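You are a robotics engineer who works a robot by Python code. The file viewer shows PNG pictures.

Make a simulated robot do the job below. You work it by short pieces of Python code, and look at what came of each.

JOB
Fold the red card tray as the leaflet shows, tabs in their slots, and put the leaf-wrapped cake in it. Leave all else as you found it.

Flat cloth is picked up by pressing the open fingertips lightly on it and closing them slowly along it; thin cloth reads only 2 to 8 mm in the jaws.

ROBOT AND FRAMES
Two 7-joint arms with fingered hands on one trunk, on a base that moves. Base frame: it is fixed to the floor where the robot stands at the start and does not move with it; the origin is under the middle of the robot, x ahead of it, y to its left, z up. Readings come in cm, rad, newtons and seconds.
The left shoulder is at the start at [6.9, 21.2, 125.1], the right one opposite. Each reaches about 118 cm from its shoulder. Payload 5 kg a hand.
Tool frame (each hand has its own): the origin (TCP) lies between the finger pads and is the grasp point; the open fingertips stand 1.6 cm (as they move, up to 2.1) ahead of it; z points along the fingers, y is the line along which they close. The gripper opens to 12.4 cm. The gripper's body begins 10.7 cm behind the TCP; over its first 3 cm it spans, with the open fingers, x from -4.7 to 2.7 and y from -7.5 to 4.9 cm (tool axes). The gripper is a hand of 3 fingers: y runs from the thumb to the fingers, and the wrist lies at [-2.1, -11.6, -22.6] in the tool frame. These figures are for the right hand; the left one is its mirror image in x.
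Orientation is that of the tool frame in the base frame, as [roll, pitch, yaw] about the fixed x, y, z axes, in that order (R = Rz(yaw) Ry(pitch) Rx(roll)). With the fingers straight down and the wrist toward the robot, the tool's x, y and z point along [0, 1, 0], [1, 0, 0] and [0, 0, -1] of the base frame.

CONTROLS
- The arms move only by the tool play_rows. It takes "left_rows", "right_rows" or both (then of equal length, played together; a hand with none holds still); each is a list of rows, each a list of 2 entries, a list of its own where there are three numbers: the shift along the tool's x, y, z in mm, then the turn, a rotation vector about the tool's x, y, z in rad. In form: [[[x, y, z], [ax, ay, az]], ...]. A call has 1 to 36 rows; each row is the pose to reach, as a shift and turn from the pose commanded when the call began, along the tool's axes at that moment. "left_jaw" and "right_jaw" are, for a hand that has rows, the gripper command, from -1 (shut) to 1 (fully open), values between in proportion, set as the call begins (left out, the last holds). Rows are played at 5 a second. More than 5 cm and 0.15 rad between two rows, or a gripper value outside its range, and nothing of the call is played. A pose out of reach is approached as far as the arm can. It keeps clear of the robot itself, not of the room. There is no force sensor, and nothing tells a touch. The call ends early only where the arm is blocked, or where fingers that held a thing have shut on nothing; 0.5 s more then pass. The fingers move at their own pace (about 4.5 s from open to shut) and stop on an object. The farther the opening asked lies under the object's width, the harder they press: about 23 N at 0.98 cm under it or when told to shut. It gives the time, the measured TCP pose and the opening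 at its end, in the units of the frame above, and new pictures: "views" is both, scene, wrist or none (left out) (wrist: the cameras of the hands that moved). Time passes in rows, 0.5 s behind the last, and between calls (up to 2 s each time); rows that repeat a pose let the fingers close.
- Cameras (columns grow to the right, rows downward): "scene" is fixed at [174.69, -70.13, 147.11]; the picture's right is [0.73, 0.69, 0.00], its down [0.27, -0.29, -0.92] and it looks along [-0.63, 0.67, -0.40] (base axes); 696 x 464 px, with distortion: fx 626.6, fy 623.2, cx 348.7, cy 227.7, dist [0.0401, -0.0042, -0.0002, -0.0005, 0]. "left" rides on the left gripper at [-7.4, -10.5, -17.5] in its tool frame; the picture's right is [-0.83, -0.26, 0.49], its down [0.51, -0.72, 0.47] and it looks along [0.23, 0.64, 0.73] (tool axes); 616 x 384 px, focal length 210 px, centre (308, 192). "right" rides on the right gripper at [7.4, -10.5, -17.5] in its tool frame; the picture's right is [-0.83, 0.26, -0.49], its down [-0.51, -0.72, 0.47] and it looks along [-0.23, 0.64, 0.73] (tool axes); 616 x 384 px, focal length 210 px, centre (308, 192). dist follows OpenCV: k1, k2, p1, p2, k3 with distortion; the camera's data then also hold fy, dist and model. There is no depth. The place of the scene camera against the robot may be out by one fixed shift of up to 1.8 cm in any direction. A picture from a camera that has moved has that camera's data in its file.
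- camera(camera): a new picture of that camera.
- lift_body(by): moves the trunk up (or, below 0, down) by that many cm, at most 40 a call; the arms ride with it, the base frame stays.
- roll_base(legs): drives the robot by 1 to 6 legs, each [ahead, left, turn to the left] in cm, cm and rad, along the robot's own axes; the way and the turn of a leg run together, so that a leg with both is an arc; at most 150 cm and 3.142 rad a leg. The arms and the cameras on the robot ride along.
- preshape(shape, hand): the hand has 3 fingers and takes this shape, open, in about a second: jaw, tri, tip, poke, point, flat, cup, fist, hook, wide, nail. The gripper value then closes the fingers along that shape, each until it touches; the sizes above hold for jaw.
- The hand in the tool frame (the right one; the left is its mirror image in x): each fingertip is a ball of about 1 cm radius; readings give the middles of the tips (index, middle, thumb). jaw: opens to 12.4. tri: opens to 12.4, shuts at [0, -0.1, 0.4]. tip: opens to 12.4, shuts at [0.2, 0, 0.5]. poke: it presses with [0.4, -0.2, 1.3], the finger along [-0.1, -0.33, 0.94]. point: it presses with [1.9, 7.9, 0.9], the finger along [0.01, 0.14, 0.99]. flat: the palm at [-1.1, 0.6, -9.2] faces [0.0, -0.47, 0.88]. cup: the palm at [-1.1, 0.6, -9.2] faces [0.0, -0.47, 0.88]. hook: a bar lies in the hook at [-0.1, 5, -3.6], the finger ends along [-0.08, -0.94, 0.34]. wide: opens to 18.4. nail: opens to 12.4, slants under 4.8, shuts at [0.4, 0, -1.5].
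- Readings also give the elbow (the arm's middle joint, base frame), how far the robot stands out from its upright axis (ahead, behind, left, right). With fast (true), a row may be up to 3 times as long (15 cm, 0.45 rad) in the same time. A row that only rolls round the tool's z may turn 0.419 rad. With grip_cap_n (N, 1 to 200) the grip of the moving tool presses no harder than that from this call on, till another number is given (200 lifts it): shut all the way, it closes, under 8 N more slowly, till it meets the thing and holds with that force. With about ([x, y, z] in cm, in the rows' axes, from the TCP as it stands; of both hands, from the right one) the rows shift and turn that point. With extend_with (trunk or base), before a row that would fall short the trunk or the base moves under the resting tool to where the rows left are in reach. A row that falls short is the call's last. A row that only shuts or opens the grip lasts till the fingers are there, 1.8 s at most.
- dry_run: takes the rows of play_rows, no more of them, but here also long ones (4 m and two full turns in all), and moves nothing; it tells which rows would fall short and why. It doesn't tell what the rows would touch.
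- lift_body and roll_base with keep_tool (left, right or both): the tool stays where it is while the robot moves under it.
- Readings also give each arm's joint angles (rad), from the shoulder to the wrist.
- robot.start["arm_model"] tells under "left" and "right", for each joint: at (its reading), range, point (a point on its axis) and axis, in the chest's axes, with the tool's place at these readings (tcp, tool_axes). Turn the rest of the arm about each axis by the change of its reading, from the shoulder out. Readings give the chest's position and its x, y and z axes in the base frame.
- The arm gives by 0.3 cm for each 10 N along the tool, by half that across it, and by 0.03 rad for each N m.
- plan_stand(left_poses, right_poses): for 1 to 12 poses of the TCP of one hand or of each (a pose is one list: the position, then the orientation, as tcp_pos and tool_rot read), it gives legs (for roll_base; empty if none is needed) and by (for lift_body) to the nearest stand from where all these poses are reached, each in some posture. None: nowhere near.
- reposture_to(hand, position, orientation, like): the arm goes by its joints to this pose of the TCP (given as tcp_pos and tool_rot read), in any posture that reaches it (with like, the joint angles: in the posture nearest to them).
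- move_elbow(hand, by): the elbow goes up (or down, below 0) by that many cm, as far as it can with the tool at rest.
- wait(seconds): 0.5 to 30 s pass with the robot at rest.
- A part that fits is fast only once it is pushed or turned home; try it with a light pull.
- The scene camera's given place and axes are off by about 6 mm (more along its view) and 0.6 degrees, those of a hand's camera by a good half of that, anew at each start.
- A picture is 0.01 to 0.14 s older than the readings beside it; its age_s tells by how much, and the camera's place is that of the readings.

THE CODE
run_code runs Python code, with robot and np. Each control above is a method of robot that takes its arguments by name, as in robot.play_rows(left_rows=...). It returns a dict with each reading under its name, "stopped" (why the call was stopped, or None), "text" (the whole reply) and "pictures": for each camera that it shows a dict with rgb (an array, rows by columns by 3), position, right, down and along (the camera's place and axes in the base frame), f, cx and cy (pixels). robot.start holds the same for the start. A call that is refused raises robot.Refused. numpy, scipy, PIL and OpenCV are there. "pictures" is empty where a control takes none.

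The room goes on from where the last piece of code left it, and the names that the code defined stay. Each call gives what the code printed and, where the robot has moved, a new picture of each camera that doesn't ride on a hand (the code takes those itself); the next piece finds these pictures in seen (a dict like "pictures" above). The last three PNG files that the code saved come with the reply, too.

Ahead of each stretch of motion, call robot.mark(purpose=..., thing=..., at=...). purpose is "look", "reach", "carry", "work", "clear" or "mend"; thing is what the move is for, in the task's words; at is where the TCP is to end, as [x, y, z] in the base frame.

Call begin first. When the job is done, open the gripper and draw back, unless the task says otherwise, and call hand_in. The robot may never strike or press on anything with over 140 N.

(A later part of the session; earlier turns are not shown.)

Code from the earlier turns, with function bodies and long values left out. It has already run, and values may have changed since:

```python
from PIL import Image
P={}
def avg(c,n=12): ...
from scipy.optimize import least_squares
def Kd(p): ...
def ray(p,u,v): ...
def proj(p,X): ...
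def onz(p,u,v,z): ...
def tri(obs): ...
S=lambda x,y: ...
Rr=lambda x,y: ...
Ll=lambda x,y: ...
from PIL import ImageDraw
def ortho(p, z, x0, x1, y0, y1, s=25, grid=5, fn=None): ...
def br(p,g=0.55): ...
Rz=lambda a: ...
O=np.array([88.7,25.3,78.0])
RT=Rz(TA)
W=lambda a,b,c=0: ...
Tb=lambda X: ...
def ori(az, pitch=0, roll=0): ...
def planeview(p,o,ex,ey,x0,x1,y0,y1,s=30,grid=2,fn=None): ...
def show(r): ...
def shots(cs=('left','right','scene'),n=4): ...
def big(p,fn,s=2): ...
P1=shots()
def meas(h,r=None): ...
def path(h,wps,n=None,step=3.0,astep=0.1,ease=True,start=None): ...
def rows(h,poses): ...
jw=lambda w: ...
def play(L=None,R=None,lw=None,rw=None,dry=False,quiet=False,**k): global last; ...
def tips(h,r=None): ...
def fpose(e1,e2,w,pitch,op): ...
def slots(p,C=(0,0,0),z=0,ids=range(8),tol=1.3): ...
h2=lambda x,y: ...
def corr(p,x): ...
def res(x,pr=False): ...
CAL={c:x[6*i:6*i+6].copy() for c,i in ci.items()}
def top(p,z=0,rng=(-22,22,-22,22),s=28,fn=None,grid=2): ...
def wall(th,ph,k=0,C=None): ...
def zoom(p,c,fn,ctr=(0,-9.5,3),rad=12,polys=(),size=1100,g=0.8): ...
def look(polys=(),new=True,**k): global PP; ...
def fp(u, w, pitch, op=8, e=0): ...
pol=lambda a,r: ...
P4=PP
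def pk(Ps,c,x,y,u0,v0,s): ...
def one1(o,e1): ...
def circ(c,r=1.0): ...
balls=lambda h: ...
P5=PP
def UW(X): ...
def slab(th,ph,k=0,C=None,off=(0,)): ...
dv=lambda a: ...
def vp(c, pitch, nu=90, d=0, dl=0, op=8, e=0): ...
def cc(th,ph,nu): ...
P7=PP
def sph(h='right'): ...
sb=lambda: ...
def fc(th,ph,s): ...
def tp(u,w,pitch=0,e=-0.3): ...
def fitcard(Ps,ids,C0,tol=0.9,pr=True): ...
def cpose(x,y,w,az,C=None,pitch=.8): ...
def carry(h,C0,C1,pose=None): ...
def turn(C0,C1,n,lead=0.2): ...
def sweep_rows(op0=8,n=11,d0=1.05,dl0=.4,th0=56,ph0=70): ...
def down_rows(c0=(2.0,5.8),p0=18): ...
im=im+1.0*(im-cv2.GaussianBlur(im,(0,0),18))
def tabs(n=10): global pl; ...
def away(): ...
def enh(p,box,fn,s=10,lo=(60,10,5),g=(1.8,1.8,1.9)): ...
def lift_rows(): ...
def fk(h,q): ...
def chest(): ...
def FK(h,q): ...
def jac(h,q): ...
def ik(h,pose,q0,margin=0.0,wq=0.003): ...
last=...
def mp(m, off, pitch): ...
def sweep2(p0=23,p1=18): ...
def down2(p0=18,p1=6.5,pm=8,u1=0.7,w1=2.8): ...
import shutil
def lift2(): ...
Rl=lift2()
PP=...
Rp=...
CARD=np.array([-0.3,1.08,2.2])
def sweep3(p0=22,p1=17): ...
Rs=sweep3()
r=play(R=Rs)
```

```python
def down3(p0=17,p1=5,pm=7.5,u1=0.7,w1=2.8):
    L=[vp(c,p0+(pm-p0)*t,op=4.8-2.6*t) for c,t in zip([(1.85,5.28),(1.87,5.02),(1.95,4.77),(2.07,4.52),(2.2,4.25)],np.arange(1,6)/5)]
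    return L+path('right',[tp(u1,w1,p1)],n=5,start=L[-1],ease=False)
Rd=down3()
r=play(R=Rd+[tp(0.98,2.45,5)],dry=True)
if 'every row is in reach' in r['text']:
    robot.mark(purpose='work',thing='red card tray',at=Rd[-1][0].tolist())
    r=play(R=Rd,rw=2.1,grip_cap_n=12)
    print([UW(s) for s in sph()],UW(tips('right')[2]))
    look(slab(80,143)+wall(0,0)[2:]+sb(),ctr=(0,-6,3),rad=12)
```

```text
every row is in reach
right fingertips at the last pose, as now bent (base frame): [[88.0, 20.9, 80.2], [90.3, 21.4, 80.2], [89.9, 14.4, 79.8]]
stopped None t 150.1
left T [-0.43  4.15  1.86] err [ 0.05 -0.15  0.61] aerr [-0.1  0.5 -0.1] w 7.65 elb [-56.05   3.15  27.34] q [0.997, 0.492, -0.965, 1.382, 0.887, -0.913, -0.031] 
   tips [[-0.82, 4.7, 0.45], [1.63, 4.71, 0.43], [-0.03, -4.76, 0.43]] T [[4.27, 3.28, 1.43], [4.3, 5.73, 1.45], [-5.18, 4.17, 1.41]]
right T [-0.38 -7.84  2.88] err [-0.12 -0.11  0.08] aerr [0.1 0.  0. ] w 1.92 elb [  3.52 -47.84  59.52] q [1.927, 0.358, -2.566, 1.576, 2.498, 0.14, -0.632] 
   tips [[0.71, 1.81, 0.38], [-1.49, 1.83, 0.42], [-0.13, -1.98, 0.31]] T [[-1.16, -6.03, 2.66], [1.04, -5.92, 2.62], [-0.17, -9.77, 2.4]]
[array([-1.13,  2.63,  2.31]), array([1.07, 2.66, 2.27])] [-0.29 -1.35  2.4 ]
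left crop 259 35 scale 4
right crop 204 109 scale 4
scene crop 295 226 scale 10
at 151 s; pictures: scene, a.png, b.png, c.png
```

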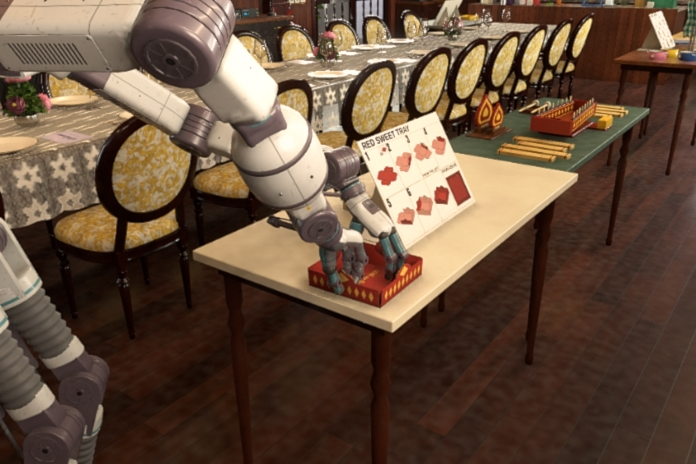

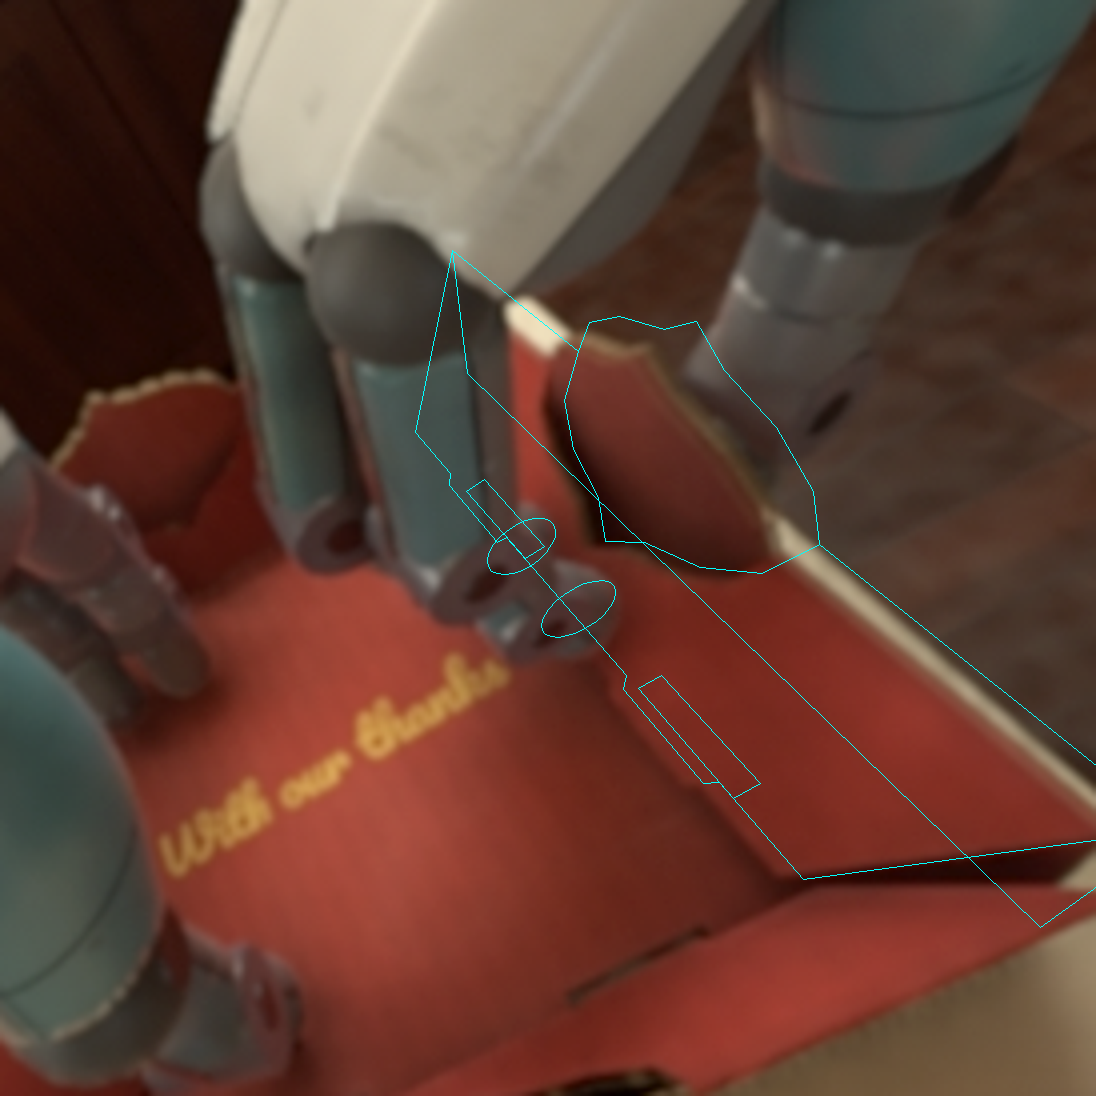

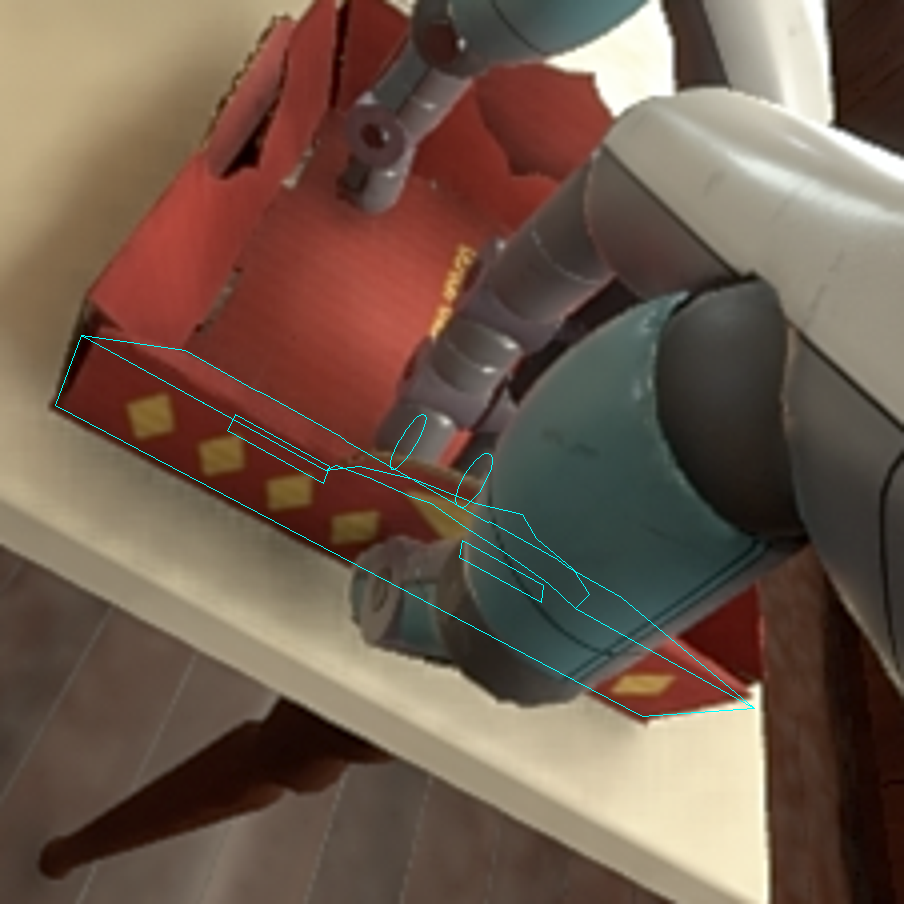

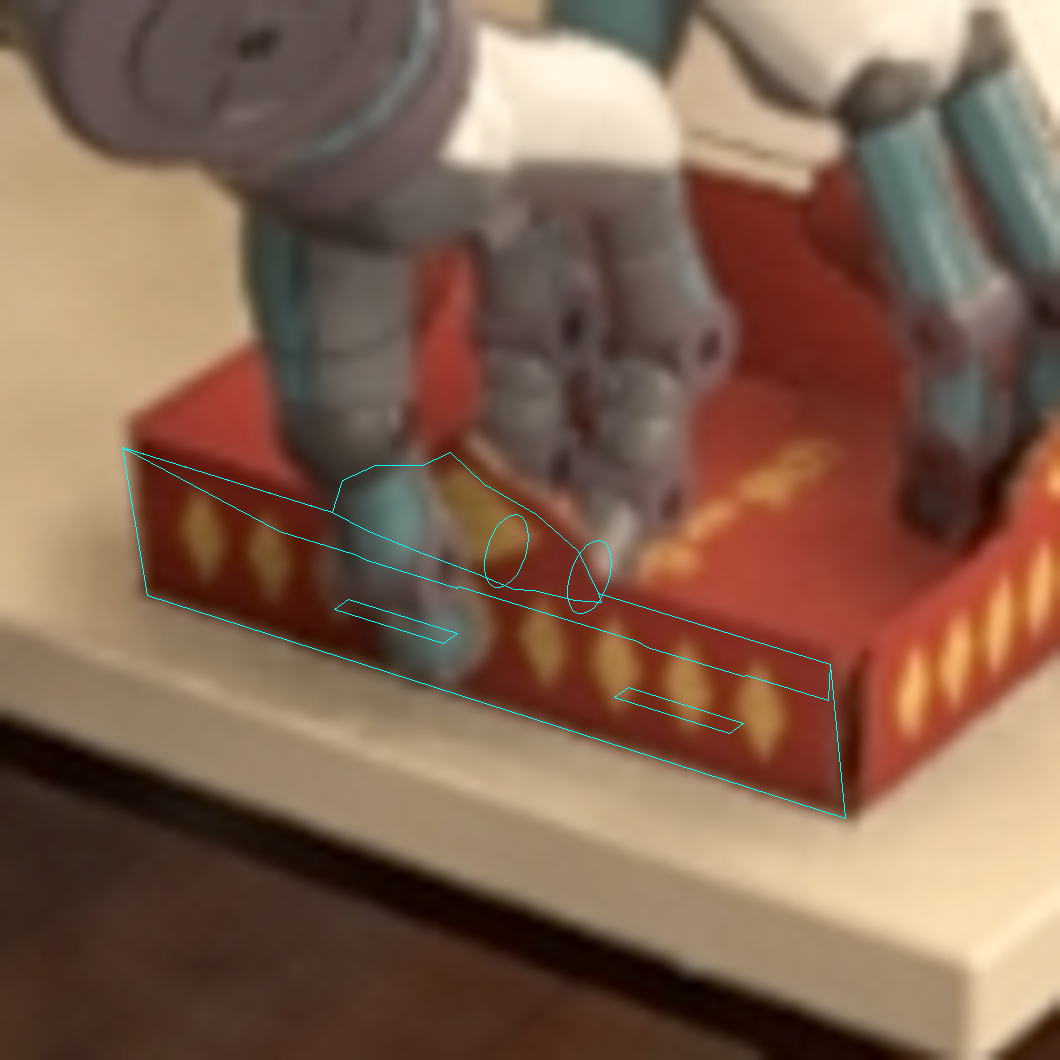

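```python
Rq=path('right',[tp(0.7,2.6,5),tp(0.88,2.45,5)],n=5)
robot.mark(purpose='work',thing='red card tray',at=Rq[-1][0].tolist())
r=play(R=Rq,rw=1.0)
print([UW(s) for s in sph()],UW(tips('right')[2]))
look(slab(90,154)+wall(0,0)[2:],ctr=(0,-6,3),rad=12); shutil.copy('c.png','b.png'); tabs()
```

```text
stopped None t 152.2
left T [-0.42  4.08  1.81] err [ 0.06 -0.22  0.56] aerr [ 0.1  0.5 -0.3] w 7.3 elb [-56.03   2.96  26.83] q [0.995, 0.492, -0.965, 1.381, 0.888, -0.908, -0.037] 
   tips [[-0.83, 4.46, 0.53], [1.47, 4.75, 0.53], [0.22, -4.87, 0.29]] T [[4.04, 3.19, 1.3], [4.36, 5.48, 1.31], [-5.28, 4.36, 1.49]]
right T [-0.25 -7.69  2.56] err [ 0.02 -0.15  0.11] aerr [0.2 0.  0. ] w 1.48 elb [  3.47 -47.59  59.3 ] q [1.92, 0.356, -2.564, 1.571, 2.494, 0.141, -0.632] 
   tips [[0.8, 1.39, 0.46], [-1.52, 1.46, 0.24], [-0.04, -1.51, 0.15]] T [[-1.1, -6.3, 2.23], [1.21, -6.16, 2.45], [-0.15, -9.18, 2.27]]
[array([-1.09,  2.36,  1.87]), array([1.23, 2.41, 2.1 ])] [-0.24 -0.76  2.27]
left crop 258 36 scale 4
right crop 205 106 scale 4
scene crop 295 226 scale 10
left crop 328 78 scale 4
at 152 s; pictures: scene, b.png, a.png, c.png
```

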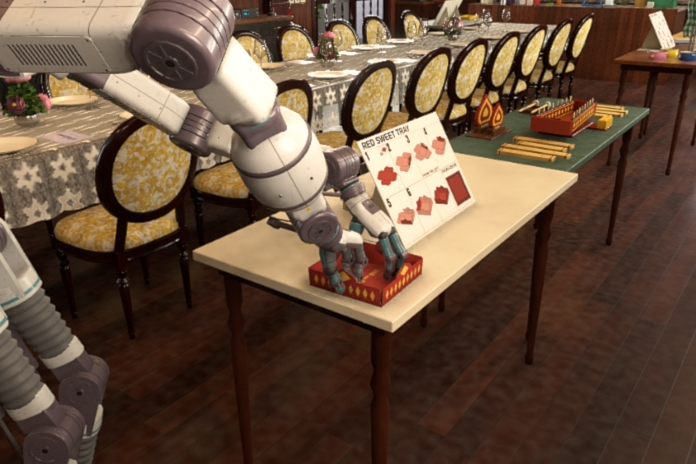

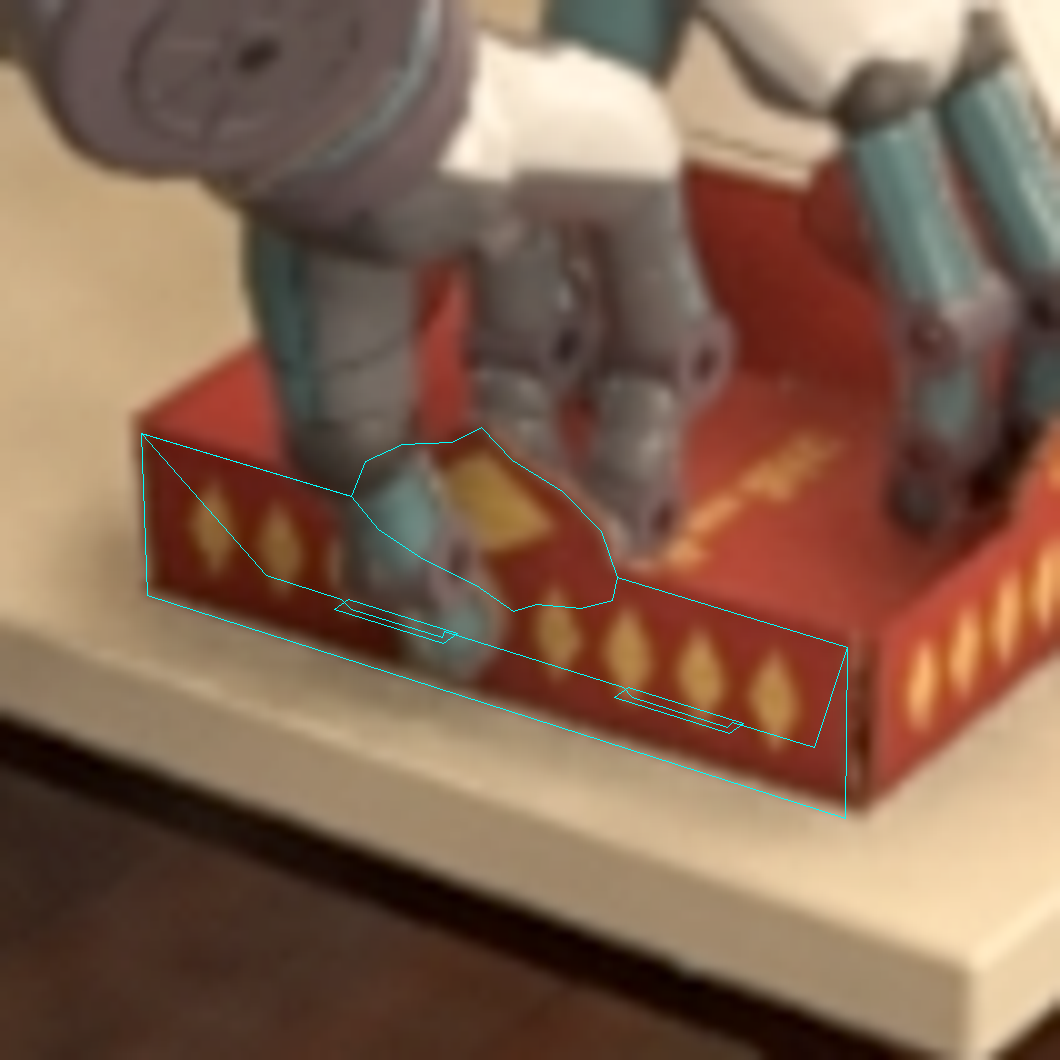

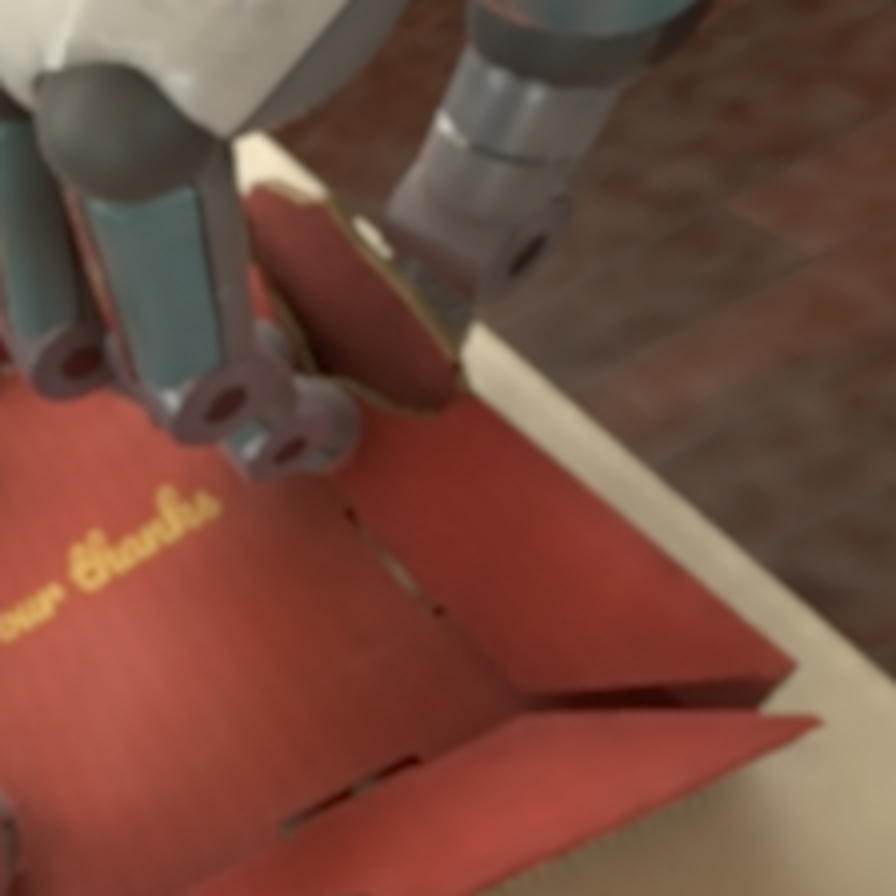

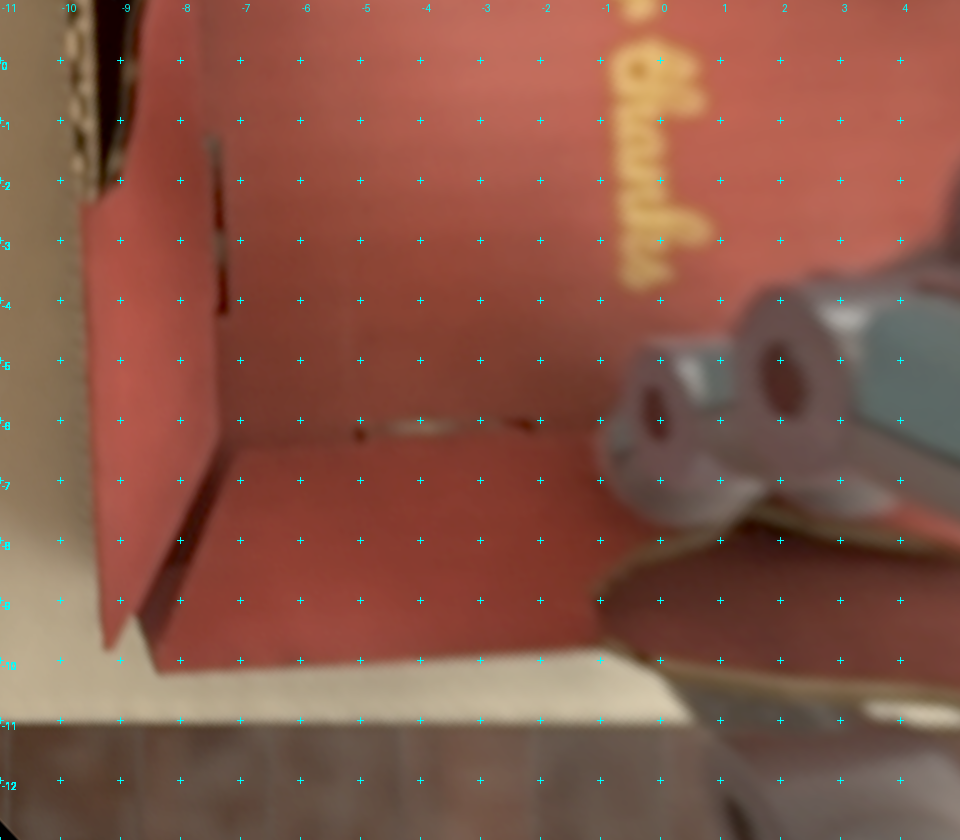

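```python
Rq=path('right',[tp(0.85,2.7,5)],n=3)
robot.mark(purpose='clear',thing='red card tray',at=Rq[-1][0].tolist())
r=play(R=Rq,rw=2.9)
print([UW(s) for s in sph()],UW(tips('right')[2]))
look(ctr=(0,-6,3),rad=12); shutil.copy('c.png','b.png'); tabs()
```

```text
stopped None t 153.9
left T [-0.38  4.12  1.8 ] err [ 0.09 -0.18  0.55] aerr [ 0.   0.5 -0.4] w 7.35 elb [-56.4    3.03  27.02] q [0.995, 0.494, -0.965, 1.382, 0.888, -0.908, -0.037] 
   tips [[-0.77, 4.65, 0.46], [1.51, 4.74, 0.41], [0.12, -4.89, 0.3]] T [[4.26, 3.28, 1.37], [4.39, 5.56, 1.42], [-5.27, 4.32, 1.47]]
right T [-0.29 -7.79  2.67] err [-0.02 -0.21 -0.03] aerr [0.2 0.  0. ] w 2.84 elb [  3.5  -47.93  59.49] q [1.923, 0.354, -2.566, 1.574, 2.496, 0.143, -0.628] 
   tips [[0.92, 2.4, 0.47], [-1.62, 2.42, 0.42], [0.06, -2.66, 0.39]] T [[-1.31, -5.39, 2.42], [1.23, -5.28, 2.47], [-0.25, -10.4, 2.04]]
[array([-1.25,  3.27,  2.07]), array([1.29, 3.29, 2.12])] [-0.39 -1.97  2.04]
left crop 259 35 scale 4
right crop 205 109 scale 4
scene crop 295 226 scale 10
left crop 329 77 scale 4
at 154 s; pictures: scene, b.png, a.png, c.png
```

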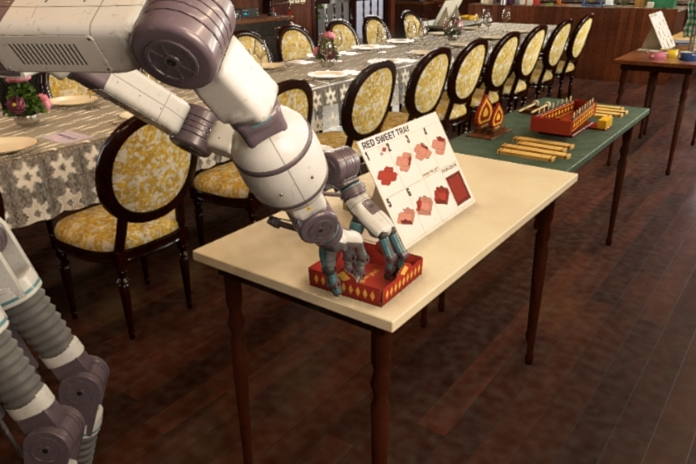

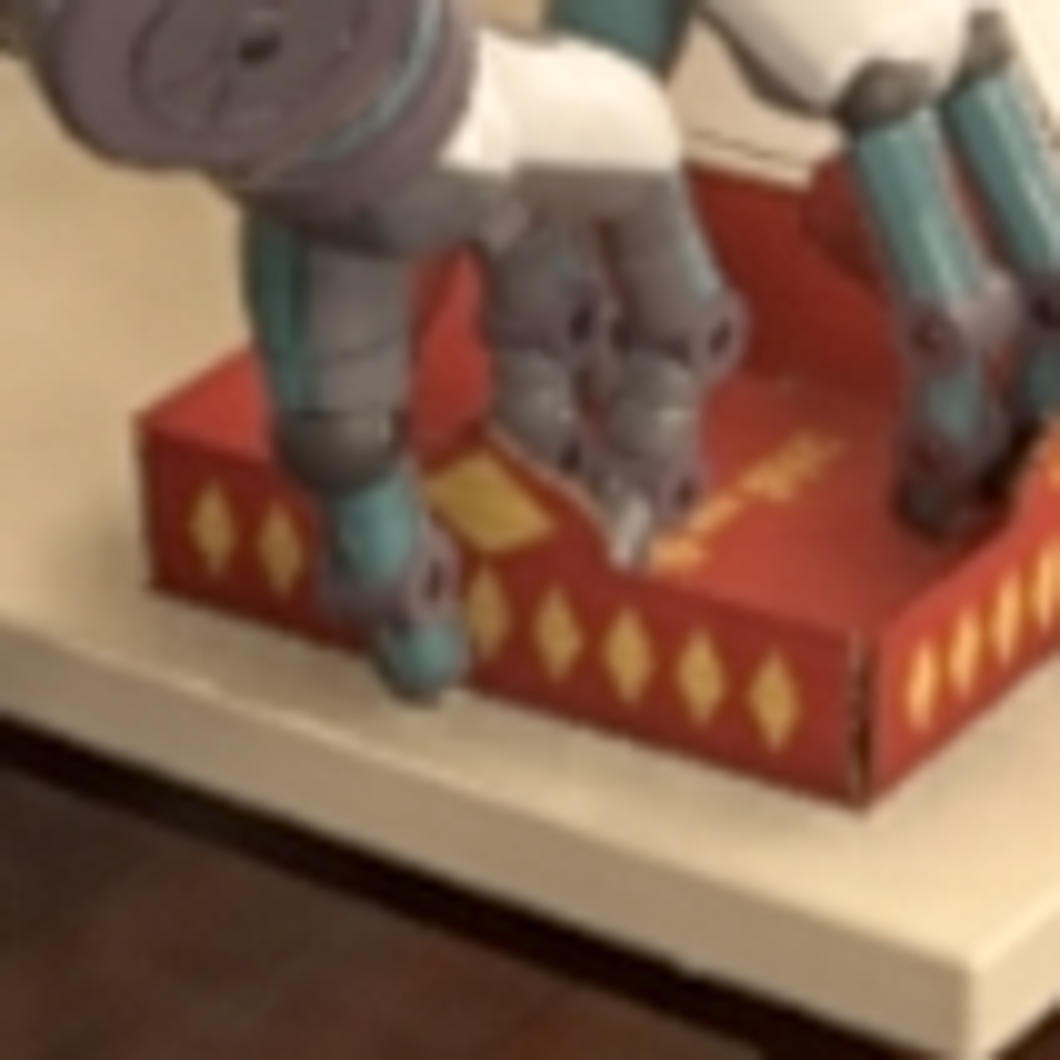

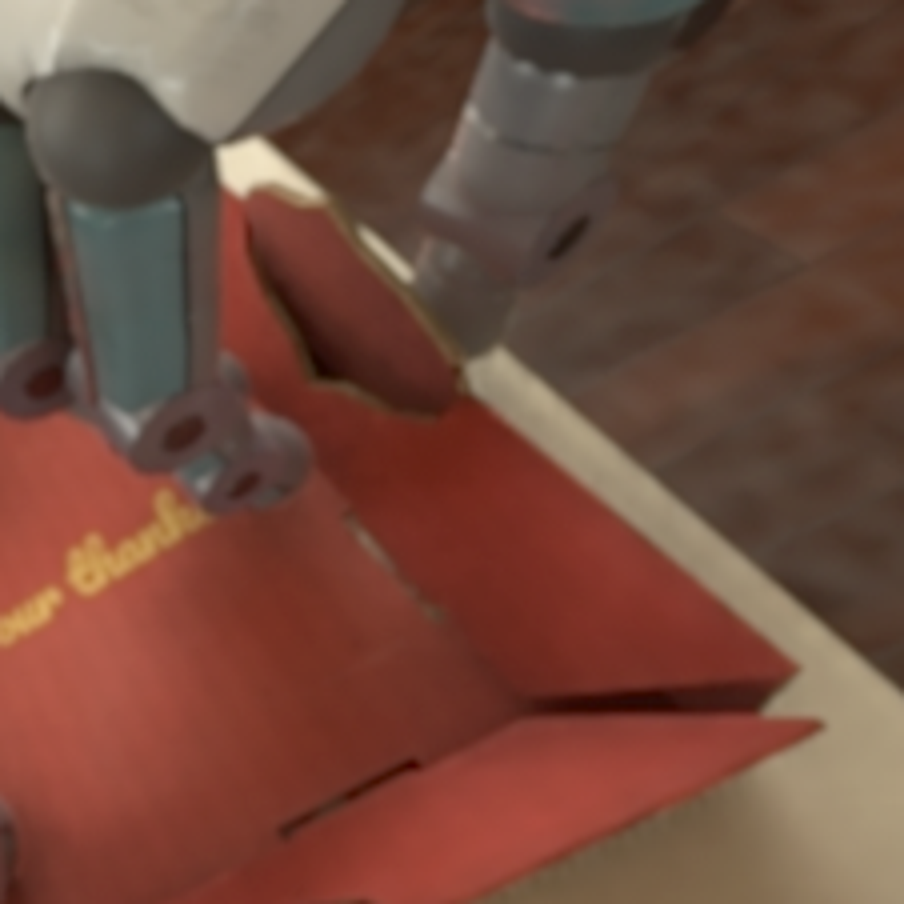

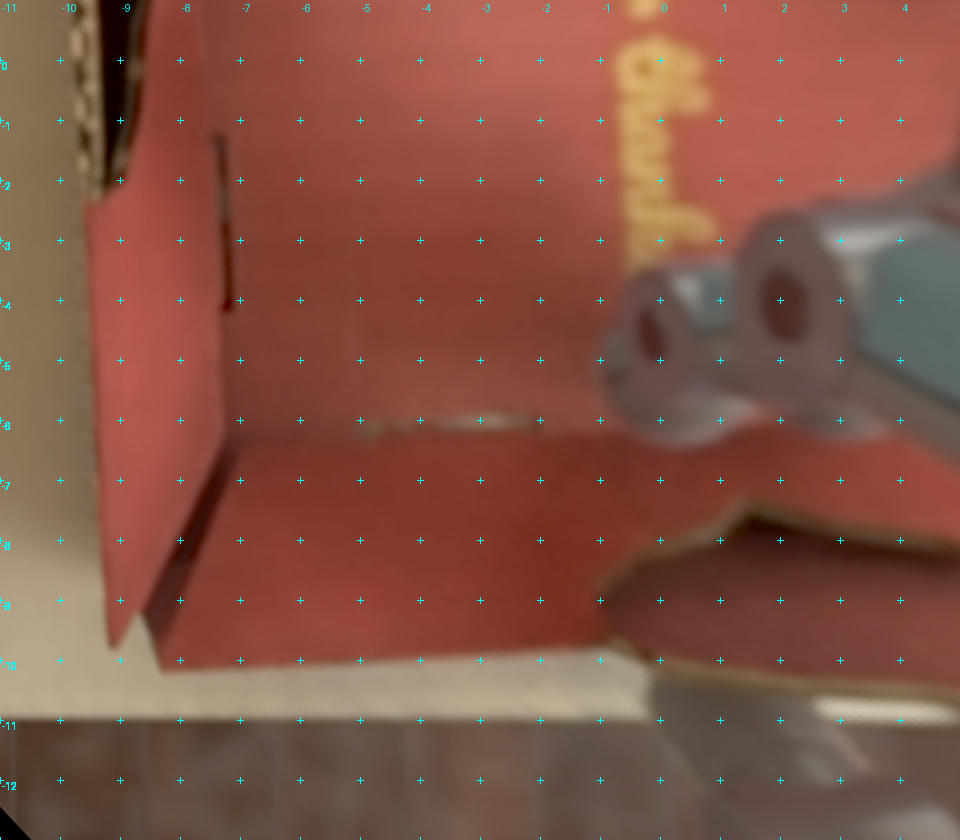

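```python
pics=[(k,c) for k,v in list(globals().items()) if isinstance(v,dict) for c in v if isinstance(v[c],dict) and 'rgb' in v[c]]
print(pics)
for k,c in pics:
    p=globals()[k][c]
    try: print(k,c,np.round(p['position'],1),np.round(proj(p,W(-31,22.4,1.2)),0))
    except Exception as e: print(k,c,e)
```

```text
[('seen', 'scene'), ('P', 'scene'), ('P', 'left'), ('P', 'right'), ('P1', 'left'), ('P1', 'right'), ('P1', 'scene'), ('P2', 'left'), ('P2', 'right'), ('P2', 'scene'), ('PP', 'left'), ('PP', 'right'), ('PP', 'scene'), ('P3', 'left'), ('P3', 'right'), ('P3', 'scene'), ('P4', 'left'), ('P4', 'right'), ('P4', 'scene'), ('P5', 'left'), ('P5', 'right'), ('P5', 'scene'), ('P6', 'left'), ('P6', 'right'), ('P6', 'scene'), ('P7', 'left'), ('P7', 'right'), ('P7', 'scene'), ('P8', 'left'), ('P8', 'right'), ('P8', 'scene'), ('P9', 'left'), ('P9', 'right'), ('P9', 'scene'), ('PA', 'left'), ('PA', 'right'), ('PA', 'scene'), ('PB', 'left')]
seen scene [174.7 -70.1 147.1] [318. 218.]
P scene [174.7 -70.1 147.1] [318. 218.]
P left [ 27.1  39.5 109.2] [328. 171.]
P right [ 61.    8.9 117. ] [-342.  252.]
P1 left [ 28.6  15.  118.2] [341. 155.]
P1 right [ 74.5  18.4 126.2] [-22. 209.]
P1 scene [174.7 -70.1 147.1] [318. 218.]
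P2 left [ 78.8  20.1 100.5] [ 167. 1119.]
P2 right [ 86.9 -20.6  76. ] [187. 135.]
P2 scene [174.7 -70.1 147.1] [318. 218.]
PP left [78.  20.9 97.1] [  61. 1489.]
PP right [84.1  4.6 97.1] [206.  19.]
PP scene [174.7 -70.1 147.1] [318. 218.]
P3 left [78.7 20.  97.1] [  37. 1495.]
P3 right [ 85.9 -11.6  84.5] [164. 145.]
P3 scene [174.7 -70.1 147.1] [318. 218.]
P4 left [78.7 20.  97.1] [  37. 1495.]
P4 right [85.3 -7.9 88.2] [168. 130.]
P4 scene [174.7 -70.1 147.1] [318. 218.]
P5 left [78.7 20.  97.1] [  37. 1495.]
P5 right [84.6 -3.4 98.7] [192.  84.]
P5 scene [174.7 -70.1 147.1] [318. 218.]
P6 left [78.7 20.  97.1] [  37. 1497.]
P6 right [84.6 -2.6 99.7] [192.  79.]
P6 scene [174.7 -70.1 147.1] [318. 218.]
P7 left [78.7 20.  97.1] [  38. 1492.]
P7 right [77.8  0.1 98. ] [92. 83.]
P7 scene [174.7 -70.1 147.1] [318. 218.]
P8 left [78.7 20.  97.1] [  37. 1496.]
P8 right [73.4  1.9 93.9] [32.  3.]
P8 scene [174.7 -70.1 147.1] [318. 218.]
P9 left [78.7 20.  97.1] [  37. 1497.]
P9 right [83.7  2.5 96.7] [200.  25.]
P9 scene [174.7 -70.1 147.1] [318. 218.]
PA left [78.7 20.  97.1] [  37. 1495.]
PA right [83.5  5.7 98.9] [206. -16.]
PA scene [174.7 -70.1 147.1] [318. 218.]
PB left [78.7 20.2 97.1] [  40. 1502.]
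at 154 s; pictures: none, as the robot has not moved
```

```python
import cv2
views=[(P['left'],'left'),(P1['left'],'left'),(P['scene'],'scene'),(P5['right'],'right'),(P7['right'],'right'),(P4['right'],'right')]
def gmask(p,c,X0=W(-31,22.4,1.2)):
    q=corr(p,CAL[c]); uv=proj(q,X0); a=p['rgb'].astype(float)
    rr=int(9*q['f']/((X0-q['position'])@q['along']))
    m=((a[...,1]>0.93*a[...,0])&(a[...,1]>1.3*a[...,2])&(a[...,1]<150)).astype(np.uint8)
    win=np.zeros_like(m); win[max(0,int(uv[1])-rr):int(uv[1])+rr,max(0,int(uv[0])-rr):int(uv[0])+rr]=1
    m=cv2.morphologyEx(m*win,cv2.MORPH_CLOSE,np.ones((3,3),np.uint8))
    n,lab,st,_=cv2.connectedComponentsWithStats(m); i=1+np.argmax(st[1:,4]); v,u=np.nonzero(lab==i)
    return q,np.c_[u,v]
ANG=np.radians(np.arange(0,360,15)); DD=np.c_[np.cos(ANG),np.sin(ANG)]
SPH=np.random.RandomState(0).randn(300,3); SPH/=np.linalg.norm(SPH,axis=1)[:,None]
def cake(x,rad=None):
    rad=x[7] if rad is None else rad
    cs=np.array([[a,b,c] for a in(-1,1) for b in(-1,1) for c in(-1,1)])*(x[4:7]/2-rad)
    Q=(cs[:,None]+rad*SPH[None]).reshape(-1,3)
    return O+(Q@Rz(x[3]).T+x[:3])@RT.T
def fitcake(views,x0):
    M=[gmask(p,c,W(*x0[:3])) for p,c in views]
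    f=lambda x:np.r_[np.concatenate([(proj(q,cake(x))@DD.T).max(0)-((uv@DD.T).max(0)+0.4) for q,uv in M]),(x[7]-1)*2]
    s=least_squares(f,x0,loss='soft_l1',f_scale=0.7); print(s.x,np.abs(s.fun[:-1]).reshape(len(M),-1).mean(1)); return s.x
CK=fitcake(views,np.array([-31,22.4,1.4,-24,9,3.5,3,1.]))
def sheet(views,x,fn='a.png'):
    ims=[]
    for p,c in views:
        q=corr(p,CAL[c]); uv=proj(q,W(*x[:3])); rr=int(8*q['f']/((W(*x[:3])-q['position'])@q['along'])); u0,v0=int(uv[0])-rr,int(uv[1])-rr
        im=Image.fromarray(p['rgb']).crop((u0,v0,u0+2*rr,v0+2*rr)).resize((400,400),Image.BICUBIC)
        h=cv2.convexHull(((proj(q,cake(x))+.5-[u0,v0])*200/rr).astype(np.float32))[:,0]
        ImageDraw.Draw(im).line([tuple(a) for a in np.r_[h,h[:1]]],fill=(255,0,255)); ims.append(im)
    S=Image.new('RGB',(1200,400*((len(ims)+2)//3)))
    for i,im in enumerate(ims): S.paste(im,(400*(i%3),400*(i//3)))
    S.save(fn)
sheet(views,CK)
Image.fromarray(P['scene']['rgb']).crop((345,105,485,255)).resize((980,1050),Image.LANCZOS).save('b.png')
```

```text
[-31.31  22.31   1.42 -22.16   9.64   3.55   2.43   0.77] [0.52 0.45 1.95 0.85 7.6  1.08]
at 154 s; pictures: a.png, b.png
```

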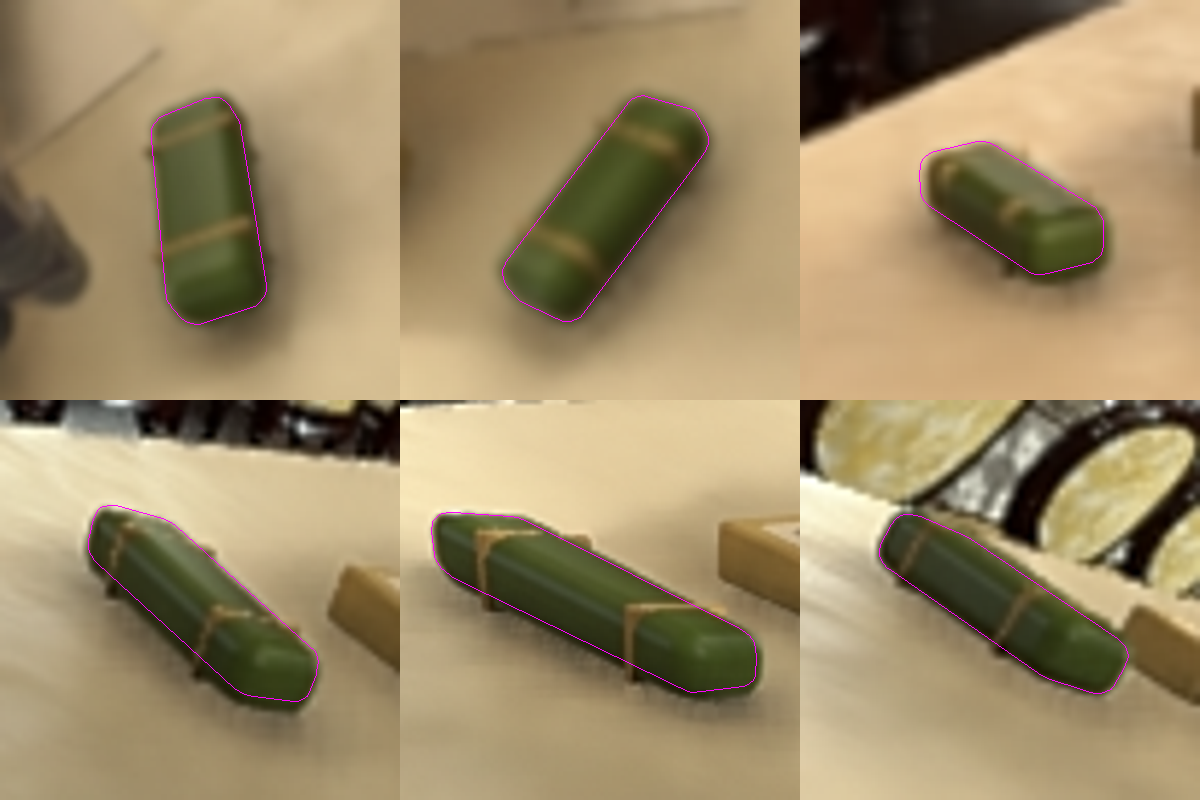

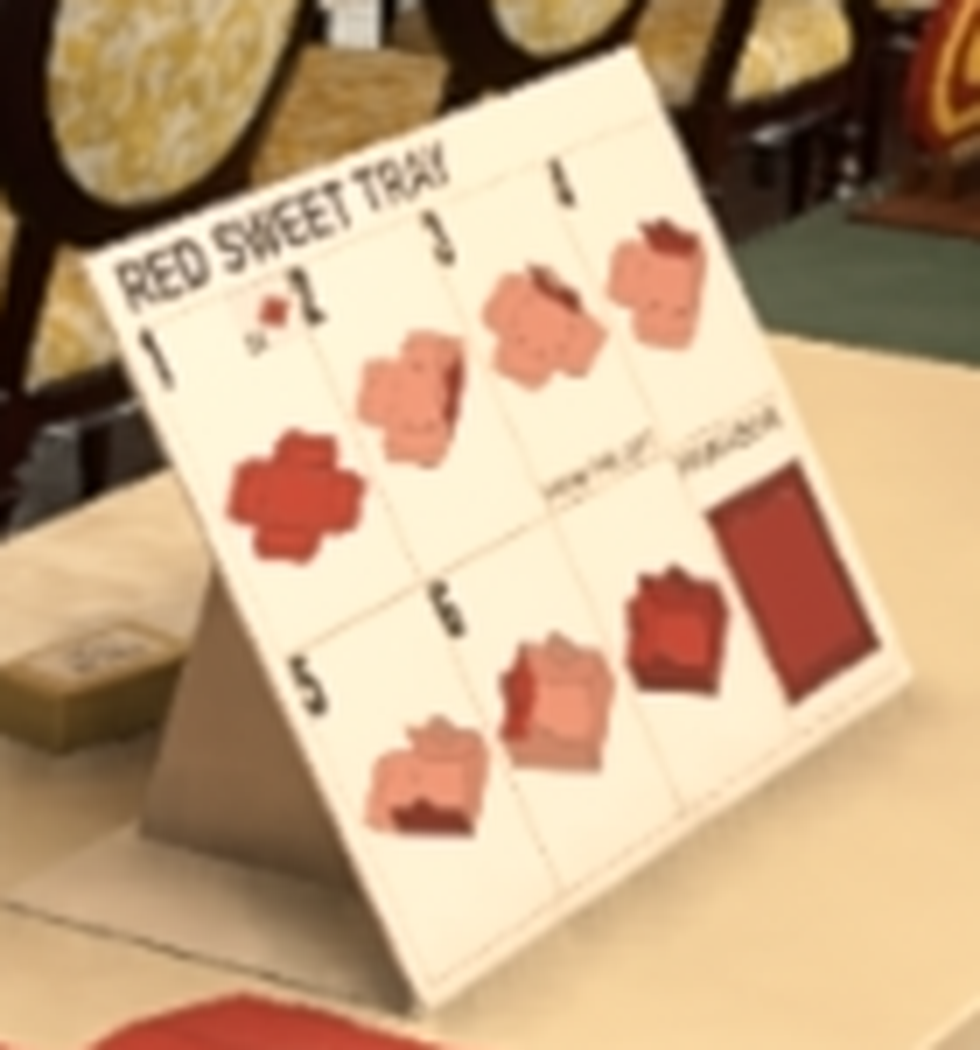

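```python
qs=corr(PP['scene'],CAL['scene'])
print('chair feet',[Tb(onz(qs,*uv,0)).round(0) for uv in [(133,337),(70,310)]])
CARD=np.array([-0.25,1.25,2.2])
AZ=68; Rg=ori(AZ,0.8); G=W(-31.25,22.3,1.9)-Rg[:,0]*0.2
def gp(dw): return (G+[0,0,dw],Rg)
Lg=path('left',[(W(-0.7,4.2,6.5),ori(0,.8)),(W(-3.5,4.2,9.7),ori(3,.8)),(W(-13,5,10.2),ori(17,.8)),(W(-25,10.5,9.8),ori(44,.8)),(W(-30.3,19.5,8.2),ori(64,.8)),gp(3.2),gp(0)],n=26)
Rb=path('right',[tp(0.5,8.0,7),tp(-4.5,9.6,15),(W(-0.5,-26,11.5),ori(91,26))],n=14)
r=play(L=Lg,R=Rb,dry=True)
for p,R in Lg: print([Tb(p+R@np.array(x)).round(1) for x in ([0,0,0],[1.5,4.4,0.9],[0,-4.6,0.7])])
for p,R in Rb[:7]: print([UW(Tb(p+R@np.array(x))).round(1) for x in ([0.88,3.5,0.92],[0,-3.5,0.7])])
q,e1_,e2_=ik('left',gp(0),np.array(last['left_joint angles'])); print(q,Tb(FK('left',q)[2][3]))
```

```text
chair feet [array([-133.,   24.,  -78.]), array([-176.,   22.,  -78.])]
every row is in reach
left fingertips at the last pose, as now bent (base frame): [[57.0, 47.6, 79.6], [54.8, 48.3, 79.7], [53.7, 38.7, 79.6]]
right fingertips at the last pose, as now bent (base frame): [[90.3, 1.6, 90.1], [92.7, 1.9, 90.2], [91.8, -2.8, 88.0]]
[array([-0.5,  4.3,  2.6]), array([3.9, 5.8, 1.7]), array([-5.1,  4.3,  1.8])]
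[array([-0.5,  4.3,  4. ]), array([3.9, 5.8, 3.1]), array([-5.1,  4.3,  3.2])]
[array([-0.6,  4.2,  5.5]), array([3.8, 5.7, 4.6]), array([-5.2,  4.2,  4.7])]
[array([-0.8,  4.2,  7. ]), array([3.6, 5.7, 6.1]), array([-5.4,  4.2,  6.2])]
[array([-1.9,  4.2,  8.7]), array([2.4, 5.8, 7.9]), array([-6.5,  4. ,  8. ])]
[array([-3.6,  4.2,  9.7]), array([0.7, 5.9, 8.9]), array([-8.2,  4. ,  8.9])]
[array([-5.4,  4.3,  9.9]), array([-1.2,  6.3,  9.1]), array([-10. ,   3.8,   9.1])]
[array([-7.6,  4.5, 10.1]), array([-3.5,  6.7,  9.2]), array([-12.1,   3.7,   9.3])]
[array([-10. ,   4.7,  10.2]), array([-6. ,  7.1,  9.3]), array([-14.5,   3.7,   9.4])]
[array([-12.4,   4.9,  10.2]), array([-8.6,  7.6,  9.4]), array([-16.8,   3.7,   9.4])]
[array([-14.6,   5.3,  10.2]), array([-11. ,   8.2,   9.4]), array([-18.9,   3.7,   9.4])]
[array([-16.8,   5.9,  10.2]), array([-13.5,   9.2,   9.3]), array([-21. ,   4. ,   9.4])]
[array([-19. ,   6.8,  10.1]), array([-15.9,  10.3,   9.3]), array([-23. ,   4.6,   9.3])]
[array([-21.1,   7.9,  10. ]), array([-18.3,  11.6,   9.2]), array([-24.9,   5.3,   9.3])]
[array([-23. ,   9.1,   9.9]), array([-20.5,  13. ,   9.1]), array([-26.6,   6.2,   9.2])]
[array([-24.7,  10.3,   9.8]), array([-22.5,  14.4,   9. ]), array([-28. ,   7.1,   9.1])]
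[array([-26.2,  11.7,   9.7]), array([-24.3,  16. ,   8.8]), array([-29.3,   8.3,   8.9])]
[array([-27.5,  13.6,   9.5]), array([-26. ,  18. ,   8.6]), array([-30.4,  10. ,   8.7])]
[array([-28.7,  15.7,   9.1]), array([-27.4,  20.2,   8.3]), array([-31.3,  11.9,   8.4])]
[array([-29.6,  17.7,   8.7]), array([-28.7,  22.2,   7.9]), array([-31.9,  13.7,   8. ])]
[array([-30.2,  19.3,   8.3]), array([-29.6,  23.9,   7.4]), array([-32.3,  15.2,   7.5])]
[array([-30.7,  20.8,   7.3]), array([-30.2,  25.5,   6.5]), array([-32.6,  16.7,   6.6])]
[array([-31. ,  22. ,   5.9]), array([-30.7,  26.7,   5.1]), array([-32.8,  17.8,   5.1])]
[array([-31.1,  22.2,   4.5]), array([-30.8,  26.9,   3.7]), array([-32.8,  18. ,   3.8])]
[array([-31.1,  22.2,   3.2]), array([-30.8,  26.9,   2.3]), array([-32.8,  18. ,   2.4])]
[array([-31.1,  22.2,   1.9]), array([-30.8,  26.9,   1.1]), array([-32.8,  18. ,   1.1])]
[array([-1.2,  4.2,  3.5]), array([-0.4, -2.7,  3.1])]
[array([-1.2,  4.2,  5.2]), array([-0.3, -2.8,  4.7])]
[array([-1.2,  4.2,  6.7]), array([-0.3, -2.8,  6.2])]
[array([-1.2,  3.9,  7.8]), array([-0.3, -3. ,  7.1])]
[array([-1.1,  2.3,  8.7]), array([-0.3, -4.6,  7.6])]
[array([-1.2, -0.2,  9.4]), array([-0.3, -7. ,  7.9])]
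[array([-1.2, -2.3, 10. ]), array([-0.4, -9. ,  8.2])]
[ 0.45  0.77 -0.41  1.79  0.24 -1.28  1.01] [-79.93  -0.7   23.19]
at 154 s; pictures: scene
```

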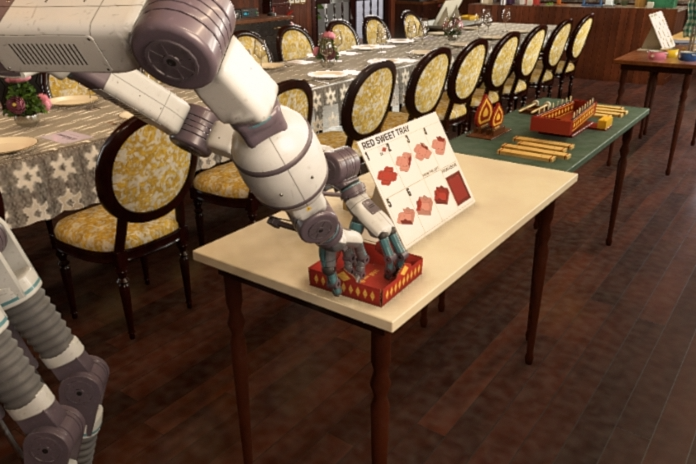

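```python
robot.mark(purpose='reach',thing='leaf-wrapped cake',at=G.tolist())
r=play(L=Lg,R=Rb,lw=6.3,rw=8,grip_cap_n=200)
PP=shots()
zoom(PP['left'],'left','a.png',ctr=(-31,22,1),rad=12)
zoom(PP['scene'],'scene','c.png',ctr=(-14,10,3),rad=27)
zoom(avg('right',8),'right','b.png',ctr=(0,1,2),rad=16)
q=corr(PP['left'],CAL['left']); im=Image.fromarray(PP['left']['rgb']).resize((1232,768),Image.BICUBIC)
h=cv2.convexHull(((proj(q,cake(CK))+.5)*2).astype(np.float32))[:,0]; ImageDraw.Draw(im).line([tuple(a) for a in np.r_[h,h[:1]]],fill=(255,0,255)); im.save('a.png')
```

```text
stopped stopped in row 4 (left hand): the held thing left the tool; the commanded pose is now the measured one t 155.0
left T [-0.48  4.17  5.43] err [0. 0. 0.] aerr [0. 0. 0.] w 6.07 elb [-57.26   3.95  27.89] q [1.012, 0.515, -0.948, 1.449, 0.88, -0.962, 0.01] 
   tips [[-0.85, 4.04, 0.5], [1.5, 4.11, 0.51], [0.0, -4.24, 0.45]] T [[3.56, 3.31, 4.98], [3.63, 5.66, 4.97], [-4.72, 4.17, 4.93]]
right T [-0.15 -7.73  6.96] err [0. 0. 0.] aerr [0. 0. 0.] w 7.76 elb [  3.7  -49.25  62.8 ] q [1.995, 0.386, -2.564, 1.641, 2.56, 0.136, -0.681] 
   tips [[0.85, 4.89, 0.51], [-1.58, 4.87, 0.52], [0.02, -4.97, 0.44]] T [[-1.18, -2.85, 6.99], [1.25, -2.78, 6.98], [0.0, -12.62, 5.97]]
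t: 155.0
left_tcp_pos: [87.69, 29.37, 83.43]
left_tool_rot: [3.129, 0.0, 1.697]
left_gripper_width: 6.07
left_shape: jaw
left_fingertips: [[-0.85, 4.04, 0.5], [1.5, 4.11, 0.51], [0.0, -4.24, 0.45]]
left_joint angles: [1.012, 0.515, -0.948, 1.449, 0.88, -0.962, 0.01]
left_elbow: [31.4, 21.94, 105.89]
right_tcp_pos: [89.53, 17.61, 84.96]
right_tool_rot: [3.031, 0.0, -2.978]
right_gripper_width: 7.76
right_shape: jaw
right_fingertips: [[0.85, 4.89, 0.51], [-1.58, 4.87, 0.52], [0.02, -4.97, 0.44]]
right_joint angles: [1.995, 0.386, -2.564, 1.641, 2.56, 0.136, -0.681]
right_elbow: [98.63, -23.08, 140.8]
left joints allow a turn about the tool's z of: [2.094, -2.269]
right joints allow a turn about the tool's z of: [0.0, -2.967]
trunk travel left (down, up): [-53.5, 2.9]
robot x, y, heading: [39.38, -31.83, 0.817]
stands out: [86.3, 26.0, 51.9, 46.5]
chest position: [39.47, -31.42, 135.65]
chest axes: [[0.668, 0.7071, -0.2319], [-0.727, 0.6867, -0.0002], [0.1591, 0.1687, 0.9727]]
stopped in row 4 (left hand): the held thing left the tool; the commanded pose is now the measured one
Traceback (most recent call last):
  File "code87", line 4, in <module>
    zoom(PP['left'],'left','a.png',ctr=(-31,22,1),rad=12)
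    ~~~~^^^^^^^^^^^^^^^^^^^^^^^^^^^^^^^^^^^^^^^^^^^^^^^^^
  File "code11", line 18, in zoom
    im=Image.fromarray(br(p,g)['rgb']).crop((u0,v0,u1,v1)).resize(((u1-u0)*s,(v1-v0)*s),Image.BICUBIC); d=ImageDraw.Draw(im)
       ~~~~~~~~~~~~~~~~~~~~~~~~~~~~~~~~~~~~^^^^^^^^^^^^^^^
ValueError: Coordinate 'lower' is less than 'upper'
at 155 s; pictures: scene
```

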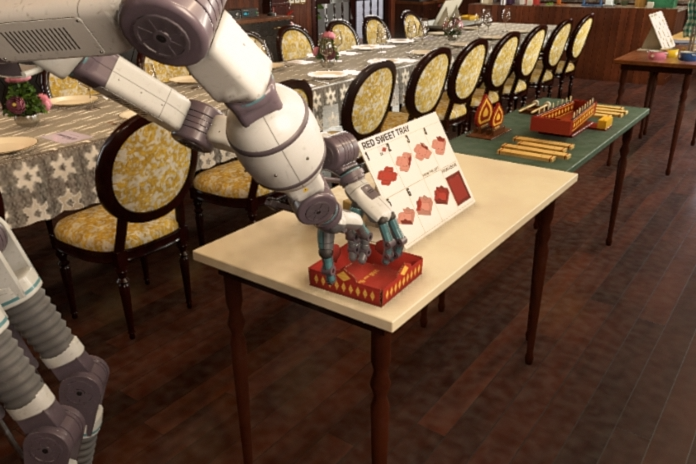

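```python
pl=avg('left',10); pr_=avg('right',10)
zoom(pl,'left','a.png',ctr=(-1,0,1),rad=15,g=.65); zoom(pr_,'right','b.png',ctr=(-1,2,1),rad=14,g=.65); zoom(PP['scene'],'scene','c.png',ctr=(0,1,3),rad=16,polys=sum([slab(90,154,k)[:1] for k in range(4)],[]))
```

```text
left crop 222 98 scale 4
right crop 208 105 scale 5
scene crop 297 198 scale 7
at 155 s; pictures: a.png, b.png, c.png
```

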